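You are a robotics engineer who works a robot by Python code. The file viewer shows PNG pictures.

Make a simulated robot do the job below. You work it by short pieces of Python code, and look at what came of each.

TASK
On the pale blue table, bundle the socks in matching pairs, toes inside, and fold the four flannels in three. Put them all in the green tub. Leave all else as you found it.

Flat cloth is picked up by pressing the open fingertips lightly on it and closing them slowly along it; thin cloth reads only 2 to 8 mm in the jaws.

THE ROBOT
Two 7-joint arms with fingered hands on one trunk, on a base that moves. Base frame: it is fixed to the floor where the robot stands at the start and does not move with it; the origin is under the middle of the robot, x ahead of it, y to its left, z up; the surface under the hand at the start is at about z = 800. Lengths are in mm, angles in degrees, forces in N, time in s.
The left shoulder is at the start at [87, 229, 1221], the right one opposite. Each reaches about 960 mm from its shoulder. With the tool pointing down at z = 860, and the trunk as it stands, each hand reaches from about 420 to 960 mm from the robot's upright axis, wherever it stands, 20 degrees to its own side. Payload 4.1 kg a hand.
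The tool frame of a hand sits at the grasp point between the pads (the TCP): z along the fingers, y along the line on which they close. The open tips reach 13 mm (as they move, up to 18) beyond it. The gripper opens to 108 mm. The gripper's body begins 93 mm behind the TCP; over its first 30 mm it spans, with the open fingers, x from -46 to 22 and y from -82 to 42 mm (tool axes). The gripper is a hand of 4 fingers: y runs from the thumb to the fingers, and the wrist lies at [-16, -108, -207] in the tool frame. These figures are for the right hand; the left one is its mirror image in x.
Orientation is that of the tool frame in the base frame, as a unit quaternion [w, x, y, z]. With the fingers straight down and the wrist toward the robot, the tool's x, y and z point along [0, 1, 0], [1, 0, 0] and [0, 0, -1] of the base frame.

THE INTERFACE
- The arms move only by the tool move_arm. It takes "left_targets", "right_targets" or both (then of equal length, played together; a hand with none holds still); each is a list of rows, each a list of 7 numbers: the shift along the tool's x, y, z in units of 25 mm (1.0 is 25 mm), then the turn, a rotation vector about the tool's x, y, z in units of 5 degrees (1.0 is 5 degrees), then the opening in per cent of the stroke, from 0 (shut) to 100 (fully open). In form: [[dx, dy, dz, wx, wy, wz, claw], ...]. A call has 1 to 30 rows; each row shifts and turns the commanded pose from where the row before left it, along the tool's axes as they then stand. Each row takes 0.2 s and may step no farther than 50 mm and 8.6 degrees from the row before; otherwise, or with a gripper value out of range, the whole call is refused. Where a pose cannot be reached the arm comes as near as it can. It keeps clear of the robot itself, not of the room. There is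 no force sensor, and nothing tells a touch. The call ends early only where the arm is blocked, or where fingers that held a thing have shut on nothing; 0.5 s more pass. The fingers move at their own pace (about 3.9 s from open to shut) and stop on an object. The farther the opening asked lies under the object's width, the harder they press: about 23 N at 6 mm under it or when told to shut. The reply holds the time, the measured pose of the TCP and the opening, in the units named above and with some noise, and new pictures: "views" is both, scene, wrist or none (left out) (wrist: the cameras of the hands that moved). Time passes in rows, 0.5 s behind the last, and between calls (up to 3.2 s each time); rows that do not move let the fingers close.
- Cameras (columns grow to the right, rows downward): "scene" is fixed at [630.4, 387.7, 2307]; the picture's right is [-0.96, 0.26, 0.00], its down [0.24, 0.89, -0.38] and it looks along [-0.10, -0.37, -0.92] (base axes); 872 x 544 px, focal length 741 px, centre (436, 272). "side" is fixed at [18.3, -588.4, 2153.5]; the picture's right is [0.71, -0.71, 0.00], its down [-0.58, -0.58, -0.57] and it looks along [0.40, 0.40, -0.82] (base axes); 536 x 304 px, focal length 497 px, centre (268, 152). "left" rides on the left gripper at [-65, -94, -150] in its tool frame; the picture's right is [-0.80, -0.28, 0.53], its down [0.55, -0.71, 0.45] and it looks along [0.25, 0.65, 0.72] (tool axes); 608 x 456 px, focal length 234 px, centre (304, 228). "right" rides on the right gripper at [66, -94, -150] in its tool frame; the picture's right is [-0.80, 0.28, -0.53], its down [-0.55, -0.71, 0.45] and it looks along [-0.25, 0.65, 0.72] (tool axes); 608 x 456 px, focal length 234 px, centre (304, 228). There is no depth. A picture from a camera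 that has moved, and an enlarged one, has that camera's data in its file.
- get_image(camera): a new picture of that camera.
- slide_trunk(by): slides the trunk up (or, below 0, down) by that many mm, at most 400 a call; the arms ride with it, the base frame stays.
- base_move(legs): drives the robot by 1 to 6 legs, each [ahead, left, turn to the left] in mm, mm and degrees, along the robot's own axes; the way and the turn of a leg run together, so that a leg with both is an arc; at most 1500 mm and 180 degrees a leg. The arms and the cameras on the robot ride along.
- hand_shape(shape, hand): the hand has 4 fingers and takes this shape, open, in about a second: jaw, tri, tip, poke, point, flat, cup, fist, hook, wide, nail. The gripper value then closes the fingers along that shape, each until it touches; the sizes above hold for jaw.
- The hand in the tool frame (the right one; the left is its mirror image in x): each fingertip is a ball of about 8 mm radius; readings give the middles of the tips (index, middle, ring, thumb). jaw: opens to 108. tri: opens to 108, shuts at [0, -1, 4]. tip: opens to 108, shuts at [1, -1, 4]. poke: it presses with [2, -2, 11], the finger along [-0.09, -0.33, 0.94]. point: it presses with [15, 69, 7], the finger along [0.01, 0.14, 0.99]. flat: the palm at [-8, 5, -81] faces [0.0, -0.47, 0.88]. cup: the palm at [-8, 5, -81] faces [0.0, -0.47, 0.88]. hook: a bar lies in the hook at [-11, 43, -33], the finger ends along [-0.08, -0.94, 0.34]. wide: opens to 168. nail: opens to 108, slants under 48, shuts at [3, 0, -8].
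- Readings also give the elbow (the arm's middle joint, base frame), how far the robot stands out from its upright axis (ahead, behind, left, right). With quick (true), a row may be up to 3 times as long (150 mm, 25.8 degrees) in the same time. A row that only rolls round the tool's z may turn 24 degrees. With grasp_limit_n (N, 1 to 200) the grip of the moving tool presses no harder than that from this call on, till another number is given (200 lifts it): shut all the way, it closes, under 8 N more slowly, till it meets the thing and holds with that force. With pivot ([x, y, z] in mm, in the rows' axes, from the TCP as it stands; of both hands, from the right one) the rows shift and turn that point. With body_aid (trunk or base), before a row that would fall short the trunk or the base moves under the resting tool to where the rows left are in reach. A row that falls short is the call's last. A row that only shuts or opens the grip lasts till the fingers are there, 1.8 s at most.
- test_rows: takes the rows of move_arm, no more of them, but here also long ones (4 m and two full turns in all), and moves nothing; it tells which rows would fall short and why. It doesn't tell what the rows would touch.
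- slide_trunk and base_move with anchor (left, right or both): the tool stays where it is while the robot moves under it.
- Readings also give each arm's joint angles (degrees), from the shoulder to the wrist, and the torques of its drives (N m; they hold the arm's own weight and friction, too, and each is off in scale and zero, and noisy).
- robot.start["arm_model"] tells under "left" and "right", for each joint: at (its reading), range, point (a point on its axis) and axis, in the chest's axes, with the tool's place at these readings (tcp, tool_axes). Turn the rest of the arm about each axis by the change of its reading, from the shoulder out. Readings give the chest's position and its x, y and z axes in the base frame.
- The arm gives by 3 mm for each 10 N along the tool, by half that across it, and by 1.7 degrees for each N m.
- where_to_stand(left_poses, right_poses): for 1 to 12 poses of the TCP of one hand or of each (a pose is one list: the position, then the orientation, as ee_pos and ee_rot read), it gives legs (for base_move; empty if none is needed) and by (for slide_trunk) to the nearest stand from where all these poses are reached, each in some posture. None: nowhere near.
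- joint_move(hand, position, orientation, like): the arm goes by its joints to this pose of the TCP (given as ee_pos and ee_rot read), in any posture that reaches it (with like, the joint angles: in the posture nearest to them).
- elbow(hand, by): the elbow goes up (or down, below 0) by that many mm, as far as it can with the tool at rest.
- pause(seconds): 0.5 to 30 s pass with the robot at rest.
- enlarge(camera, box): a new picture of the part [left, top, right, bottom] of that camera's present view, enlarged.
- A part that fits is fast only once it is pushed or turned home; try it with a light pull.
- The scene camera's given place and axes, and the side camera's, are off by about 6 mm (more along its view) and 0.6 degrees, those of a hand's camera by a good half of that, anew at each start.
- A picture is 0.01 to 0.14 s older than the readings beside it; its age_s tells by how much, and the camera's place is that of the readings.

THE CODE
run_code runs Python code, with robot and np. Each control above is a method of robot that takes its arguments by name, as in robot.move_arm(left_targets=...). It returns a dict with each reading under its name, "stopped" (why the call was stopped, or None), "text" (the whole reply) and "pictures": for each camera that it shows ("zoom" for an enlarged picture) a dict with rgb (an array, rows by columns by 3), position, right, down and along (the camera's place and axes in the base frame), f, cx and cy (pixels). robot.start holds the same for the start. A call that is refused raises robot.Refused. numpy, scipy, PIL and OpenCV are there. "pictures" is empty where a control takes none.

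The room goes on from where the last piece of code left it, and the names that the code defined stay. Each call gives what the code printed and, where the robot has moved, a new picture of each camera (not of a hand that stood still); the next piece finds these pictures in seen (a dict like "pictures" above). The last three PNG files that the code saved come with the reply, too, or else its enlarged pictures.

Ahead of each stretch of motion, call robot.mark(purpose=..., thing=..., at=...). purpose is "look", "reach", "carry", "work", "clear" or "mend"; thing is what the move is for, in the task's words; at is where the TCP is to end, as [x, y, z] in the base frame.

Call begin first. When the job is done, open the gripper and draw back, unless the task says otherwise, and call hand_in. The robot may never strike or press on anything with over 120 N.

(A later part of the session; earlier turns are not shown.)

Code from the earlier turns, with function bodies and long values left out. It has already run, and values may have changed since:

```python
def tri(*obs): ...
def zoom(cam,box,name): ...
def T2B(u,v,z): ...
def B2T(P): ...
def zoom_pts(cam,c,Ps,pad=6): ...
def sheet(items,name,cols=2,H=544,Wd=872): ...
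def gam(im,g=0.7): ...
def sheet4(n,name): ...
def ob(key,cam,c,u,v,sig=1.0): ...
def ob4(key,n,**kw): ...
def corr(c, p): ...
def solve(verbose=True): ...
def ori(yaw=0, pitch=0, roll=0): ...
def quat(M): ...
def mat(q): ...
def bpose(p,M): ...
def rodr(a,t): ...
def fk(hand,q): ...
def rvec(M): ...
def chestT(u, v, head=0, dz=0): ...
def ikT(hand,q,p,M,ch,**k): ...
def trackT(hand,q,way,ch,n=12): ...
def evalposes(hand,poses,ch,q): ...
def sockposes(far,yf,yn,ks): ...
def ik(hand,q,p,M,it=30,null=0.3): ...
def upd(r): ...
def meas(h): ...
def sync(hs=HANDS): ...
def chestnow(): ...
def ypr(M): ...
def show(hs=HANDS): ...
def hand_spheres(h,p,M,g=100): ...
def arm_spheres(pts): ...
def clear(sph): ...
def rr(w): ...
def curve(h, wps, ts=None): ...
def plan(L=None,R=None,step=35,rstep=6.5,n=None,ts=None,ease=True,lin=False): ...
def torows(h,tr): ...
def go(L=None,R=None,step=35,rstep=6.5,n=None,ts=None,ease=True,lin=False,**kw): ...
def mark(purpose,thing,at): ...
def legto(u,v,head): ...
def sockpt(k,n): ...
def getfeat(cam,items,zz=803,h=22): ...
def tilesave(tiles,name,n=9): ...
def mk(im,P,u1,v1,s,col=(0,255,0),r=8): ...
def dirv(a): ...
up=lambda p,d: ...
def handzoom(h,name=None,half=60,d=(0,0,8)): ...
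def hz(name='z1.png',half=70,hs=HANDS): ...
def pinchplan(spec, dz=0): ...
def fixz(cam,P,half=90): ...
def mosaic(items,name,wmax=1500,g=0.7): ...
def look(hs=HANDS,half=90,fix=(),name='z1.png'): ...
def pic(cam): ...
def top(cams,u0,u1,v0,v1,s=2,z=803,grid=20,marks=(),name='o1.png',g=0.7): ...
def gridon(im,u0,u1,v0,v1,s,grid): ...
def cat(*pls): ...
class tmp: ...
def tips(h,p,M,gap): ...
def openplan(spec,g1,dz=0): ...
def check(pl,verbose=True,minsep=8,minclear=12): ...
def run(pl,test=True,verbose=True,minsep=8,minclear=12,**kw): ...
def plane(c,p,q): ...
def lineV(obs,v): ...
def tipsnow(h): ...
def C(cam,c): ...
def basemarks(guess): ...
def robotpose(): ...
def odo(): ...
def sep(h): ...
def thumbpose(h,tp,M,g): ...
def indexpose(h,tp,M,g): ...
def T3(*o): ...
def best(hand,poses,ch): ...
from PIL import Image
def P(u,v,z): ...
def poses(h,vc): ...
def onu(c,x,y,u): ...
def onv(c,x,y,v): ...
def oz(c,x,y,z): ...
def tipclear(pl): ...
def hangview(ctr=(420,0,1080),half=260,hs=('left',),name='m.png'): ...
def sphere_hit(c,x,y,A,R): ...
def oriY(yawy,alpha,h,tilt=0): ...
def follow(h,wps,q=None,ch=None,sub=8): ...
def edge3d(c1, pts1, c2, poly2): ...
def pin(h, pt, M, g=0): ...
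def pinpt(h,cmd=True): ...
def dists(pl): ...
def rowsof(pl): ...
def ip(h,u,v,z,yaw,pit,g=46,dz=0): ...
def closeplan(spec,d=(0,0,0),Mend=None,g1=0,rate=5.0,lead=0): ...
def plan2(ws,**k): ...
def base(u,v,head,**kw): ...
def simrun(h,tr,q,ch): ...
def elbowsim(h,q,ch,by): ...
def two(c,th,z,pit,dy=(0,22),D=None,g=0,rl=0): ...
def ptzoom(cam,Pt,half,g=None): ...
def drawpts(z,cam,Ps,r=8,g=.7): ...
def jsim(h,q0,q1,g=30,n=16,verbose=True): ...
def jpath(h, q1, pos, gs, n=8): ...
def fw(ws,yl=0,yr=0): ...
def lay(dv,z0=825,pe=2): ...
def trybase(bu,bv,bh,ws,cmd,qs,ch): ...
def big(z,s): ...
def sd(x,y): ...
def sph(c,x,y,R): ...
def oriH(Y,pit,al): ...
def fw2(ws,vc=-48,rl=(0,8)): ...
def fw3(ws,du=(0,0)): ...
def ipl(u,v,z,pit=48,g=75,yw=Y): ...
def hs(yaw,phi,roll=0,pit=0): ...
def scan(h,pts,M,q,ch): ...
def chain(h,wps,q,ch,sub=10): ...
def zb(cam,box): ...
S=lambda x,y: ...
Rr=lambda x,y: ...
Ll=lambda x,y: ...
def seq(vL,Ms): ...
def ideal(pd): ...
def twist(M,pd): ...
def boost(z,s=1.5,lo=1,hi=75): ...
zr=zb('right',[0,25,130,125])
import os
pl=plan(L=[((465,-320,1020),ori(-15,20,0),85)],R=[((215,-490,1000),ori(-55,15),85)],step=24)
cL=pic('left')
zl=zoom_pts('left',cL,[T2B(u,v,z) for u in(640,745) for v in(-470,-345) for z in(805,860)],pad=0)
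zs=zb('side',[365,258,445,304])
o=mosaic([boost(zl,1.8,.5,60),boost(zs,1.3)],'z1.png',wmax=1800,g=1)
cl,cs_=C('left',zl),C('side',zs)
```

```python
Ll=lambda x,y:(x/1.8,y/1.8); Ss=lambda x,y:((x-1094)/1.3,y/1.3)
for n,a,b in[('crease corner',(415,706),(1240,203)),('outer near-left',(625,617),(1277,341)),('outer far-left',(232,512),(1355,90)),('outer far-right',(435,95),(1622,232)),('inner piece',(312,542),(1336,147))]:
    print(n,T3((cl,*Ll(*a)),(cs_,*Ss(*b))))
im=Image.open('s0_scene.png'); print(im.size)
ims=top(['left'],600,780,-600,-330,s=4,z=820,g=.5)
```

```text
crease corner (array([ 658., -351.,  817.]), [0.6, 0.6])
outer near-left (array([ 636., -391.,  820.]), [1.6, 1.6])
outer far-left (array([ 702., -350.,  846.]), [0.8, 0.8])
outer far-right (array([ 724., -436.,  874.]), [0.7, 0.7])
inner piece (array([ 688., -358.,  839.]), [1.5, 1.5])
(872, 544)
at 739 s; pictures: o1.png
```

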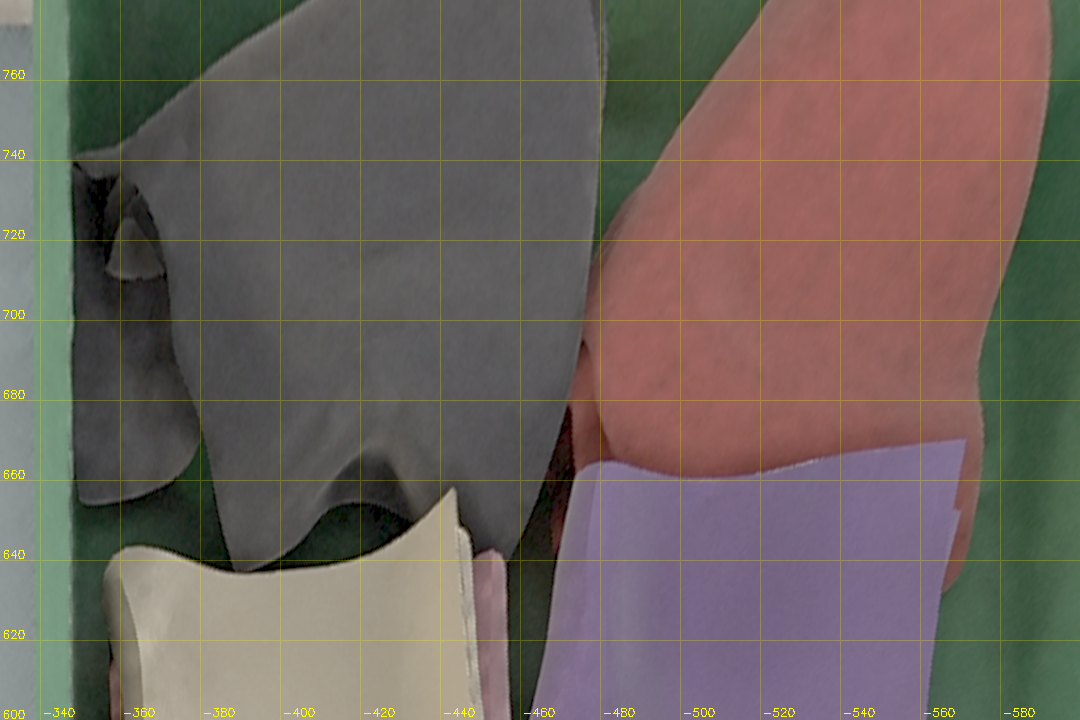

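View /tmp

```text
4.0K	/tmp
```

```python
im=Image.fromarray(robot.start['pictures']['scene']['rgb']); im2=Image.fromarray(robot.start['pictures']['side']['rgb'])
a=np.array(im.crop((380,160,600,520)).resize((660,1080),Image.LANCZOS)); b=np.array(im2.crop((120,80,400,304)).resize((1120,896),Image.LANCZOS))
mosaic([a,b],'z2.png',wmax=1800,g=.8)
zl=zoom_pts('left',pic('left'),[T2B(u,v,z) for u in(655,705) for v in(-385,-348) for z in(810,845)],pad=0); zs=zb('side',[372,265,412,295])
print(zl['f'],zs['f'])
mosaic([boost(zl,1.5,.5,55),boost(zs,1.6,.5,70)],'z1.png',wmax=1800,g=.8)
```

```text
1394.8 5037.6
at 739 s; pictures: z2.png, z1.png
```

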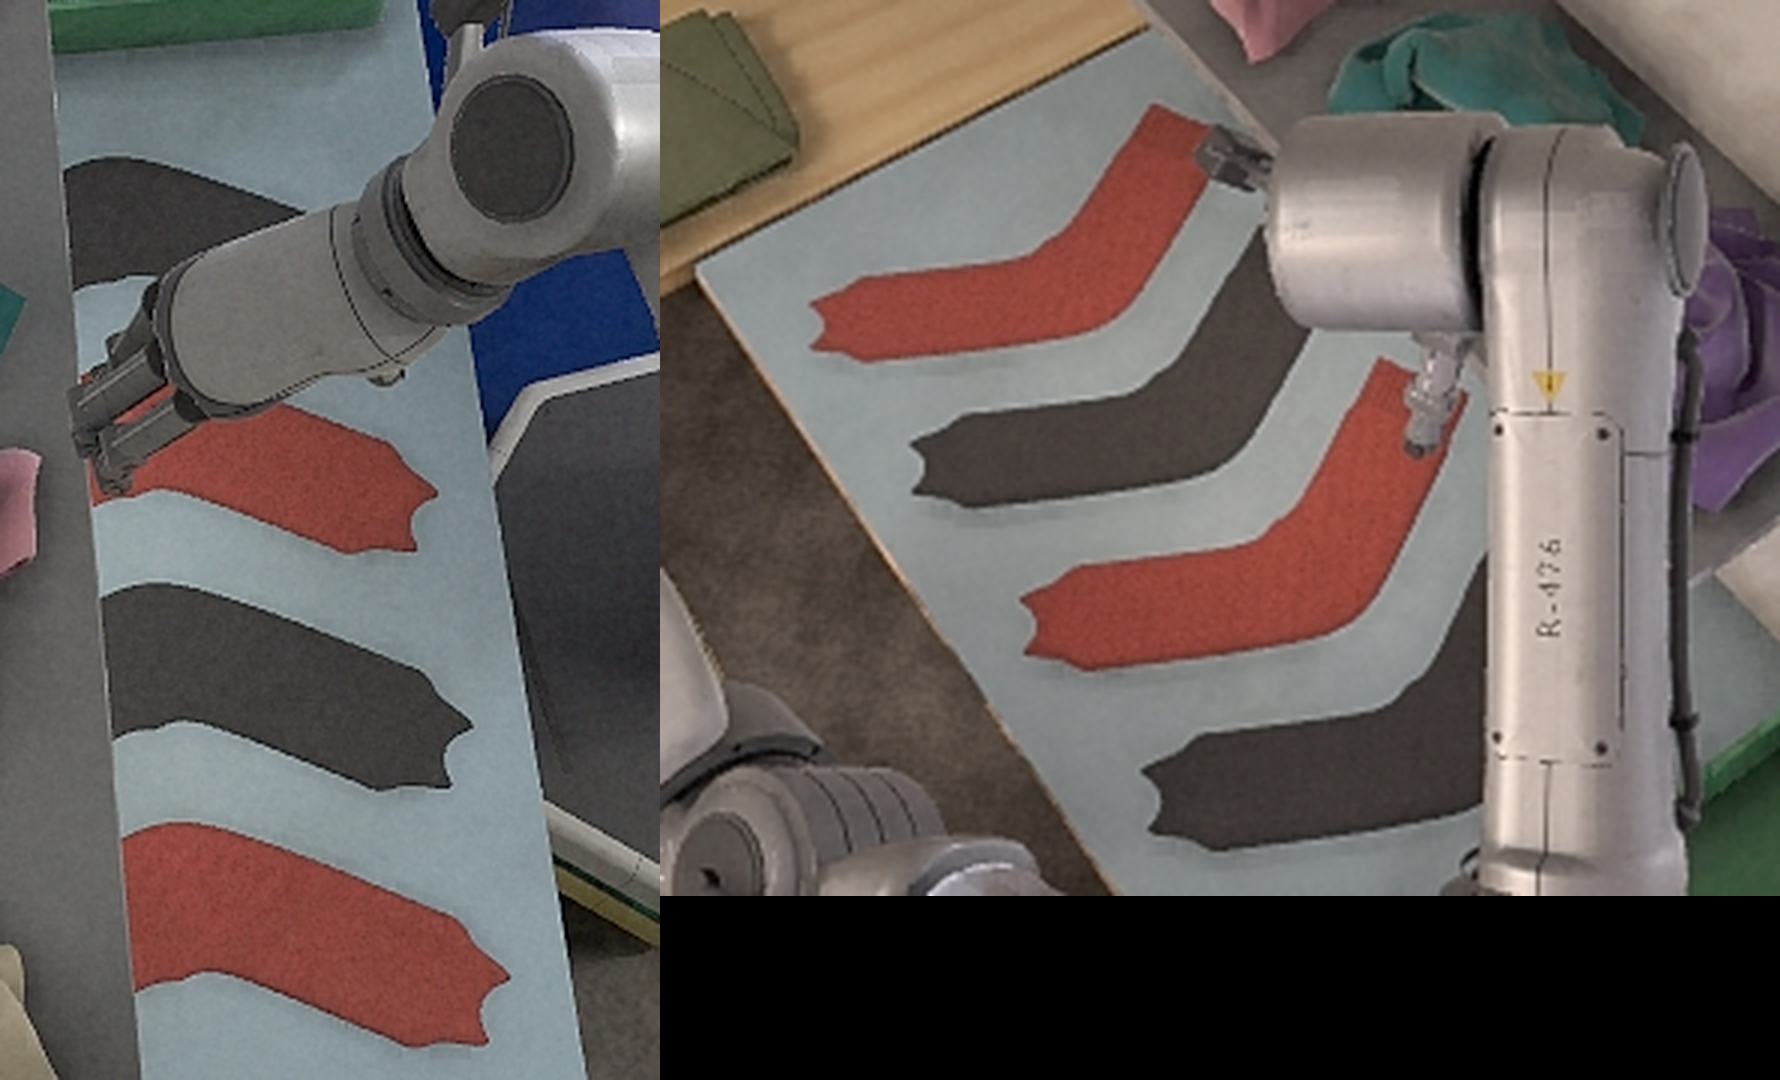

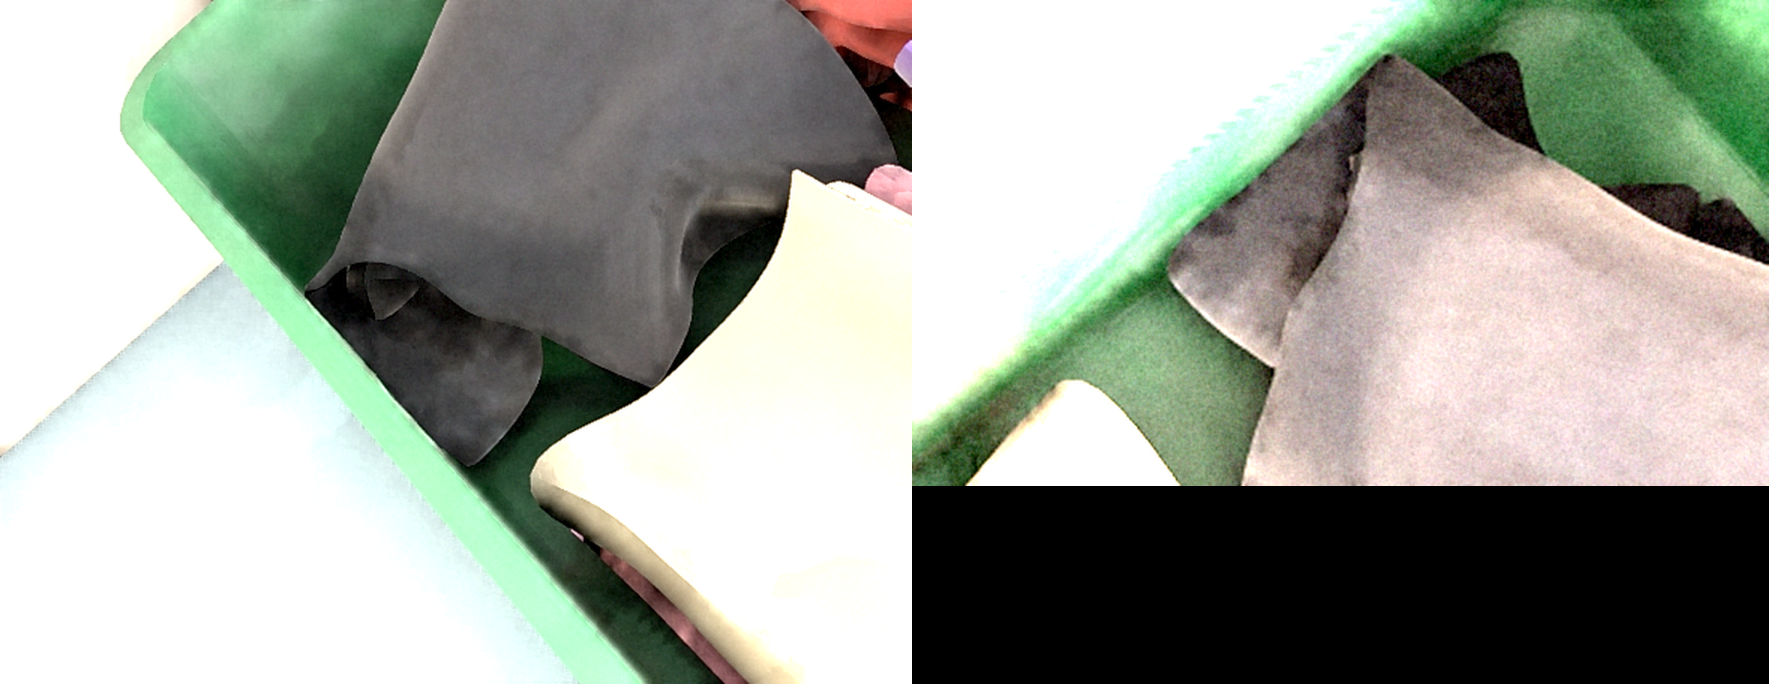

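```python
P0=robot.start['pictures']
mosaic([P0['scene']['rgb'],pic('scene')['rgb'],big(P0['side'],1.6),big(pic('side'),1.6)],'z1.png',wmax=1760,g=.85)
zl=zoom_pts('left',pic('left'),[T2B(u,v,820) for u in(400,770) for v in(-600,-340)],pad=0); Image.fromarray(gam(big(zl,1.6),.6)).save('z2.png')
```

```text
at 739 s; pictures: z1.png, z2.png
```

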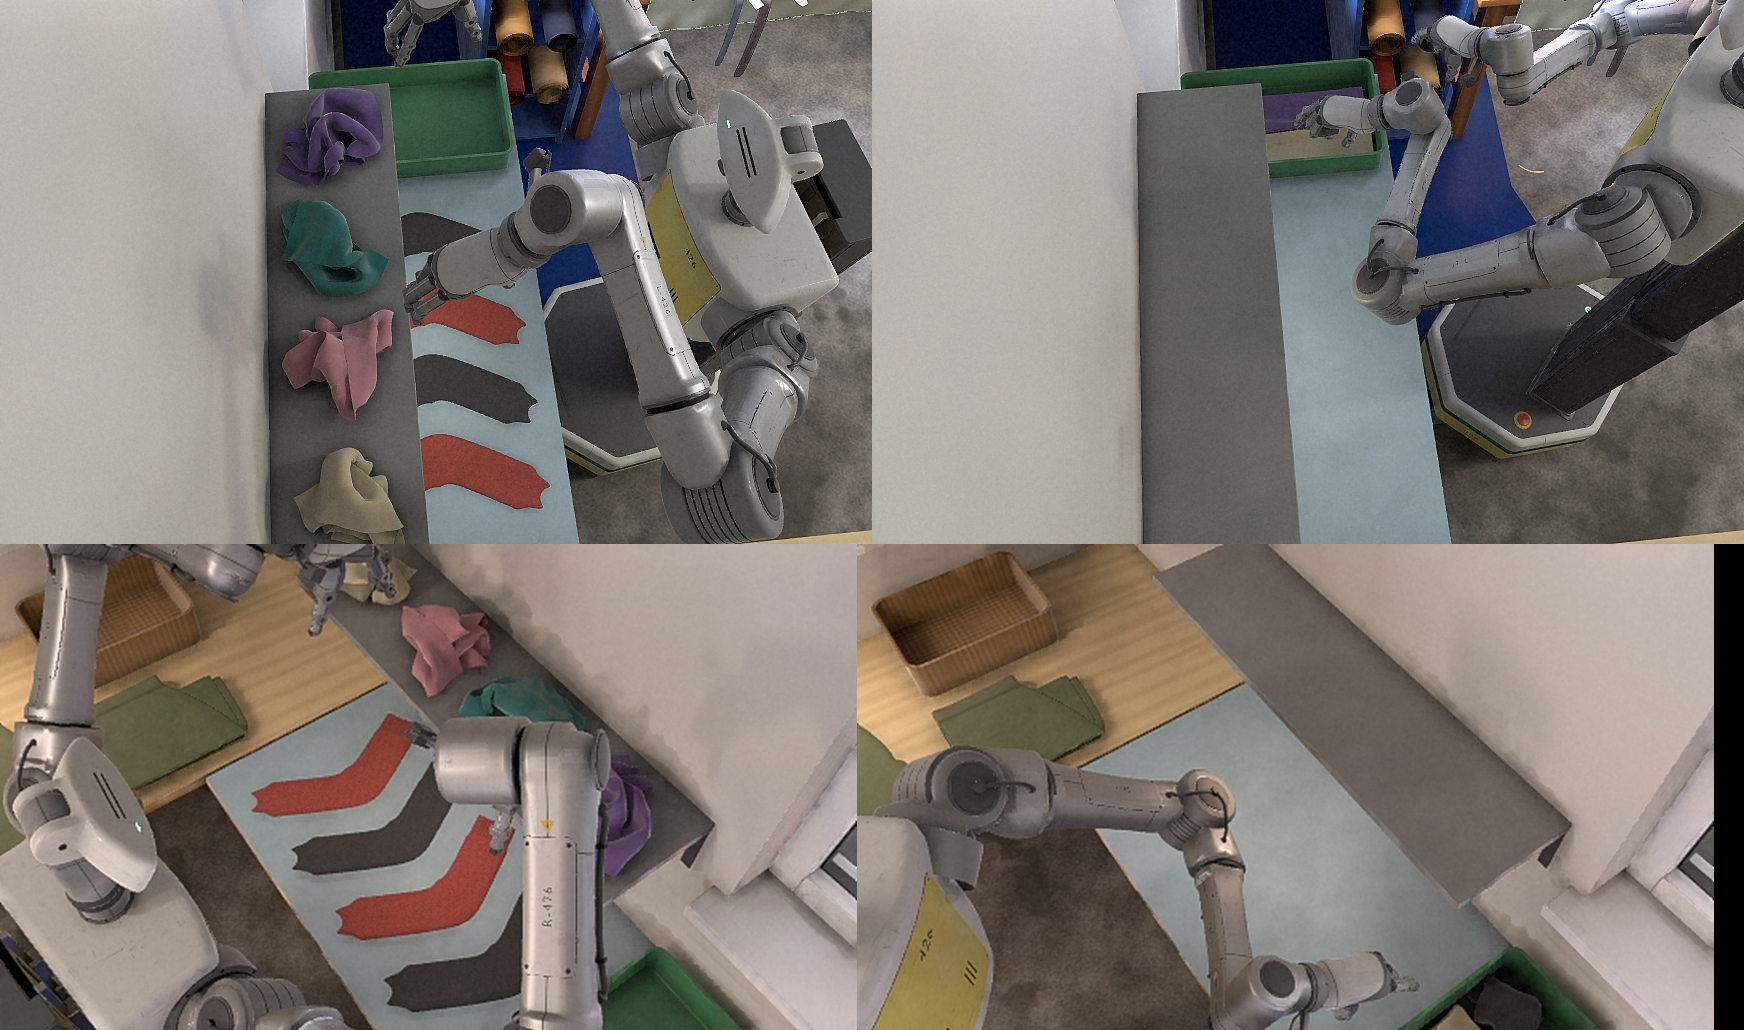

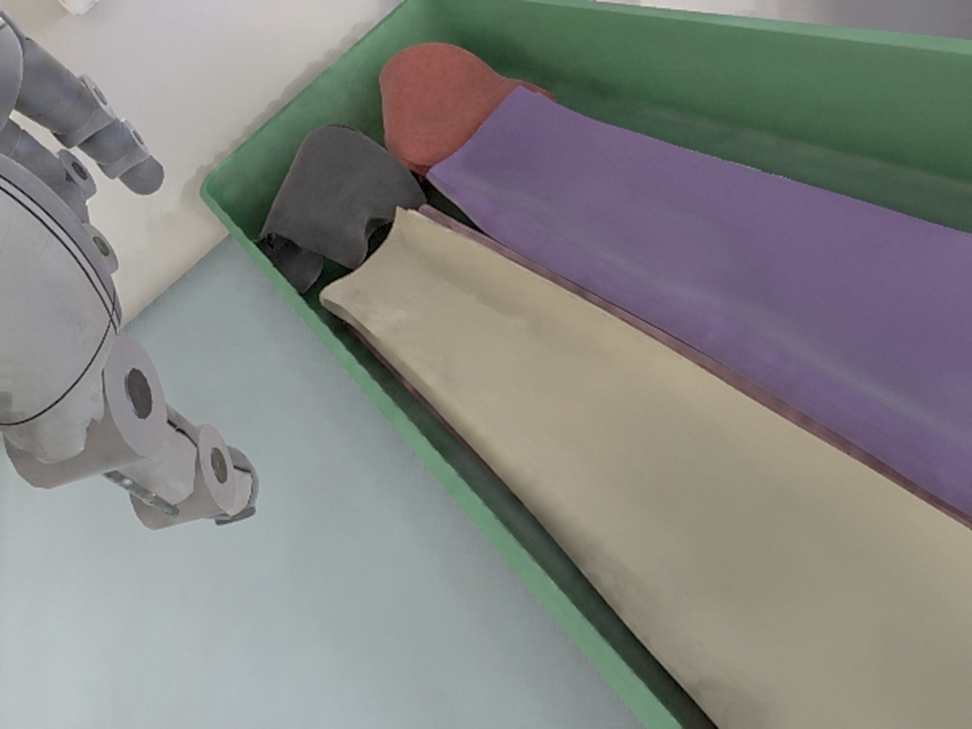

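Request:
hand_in()

```text
Handed in.
```

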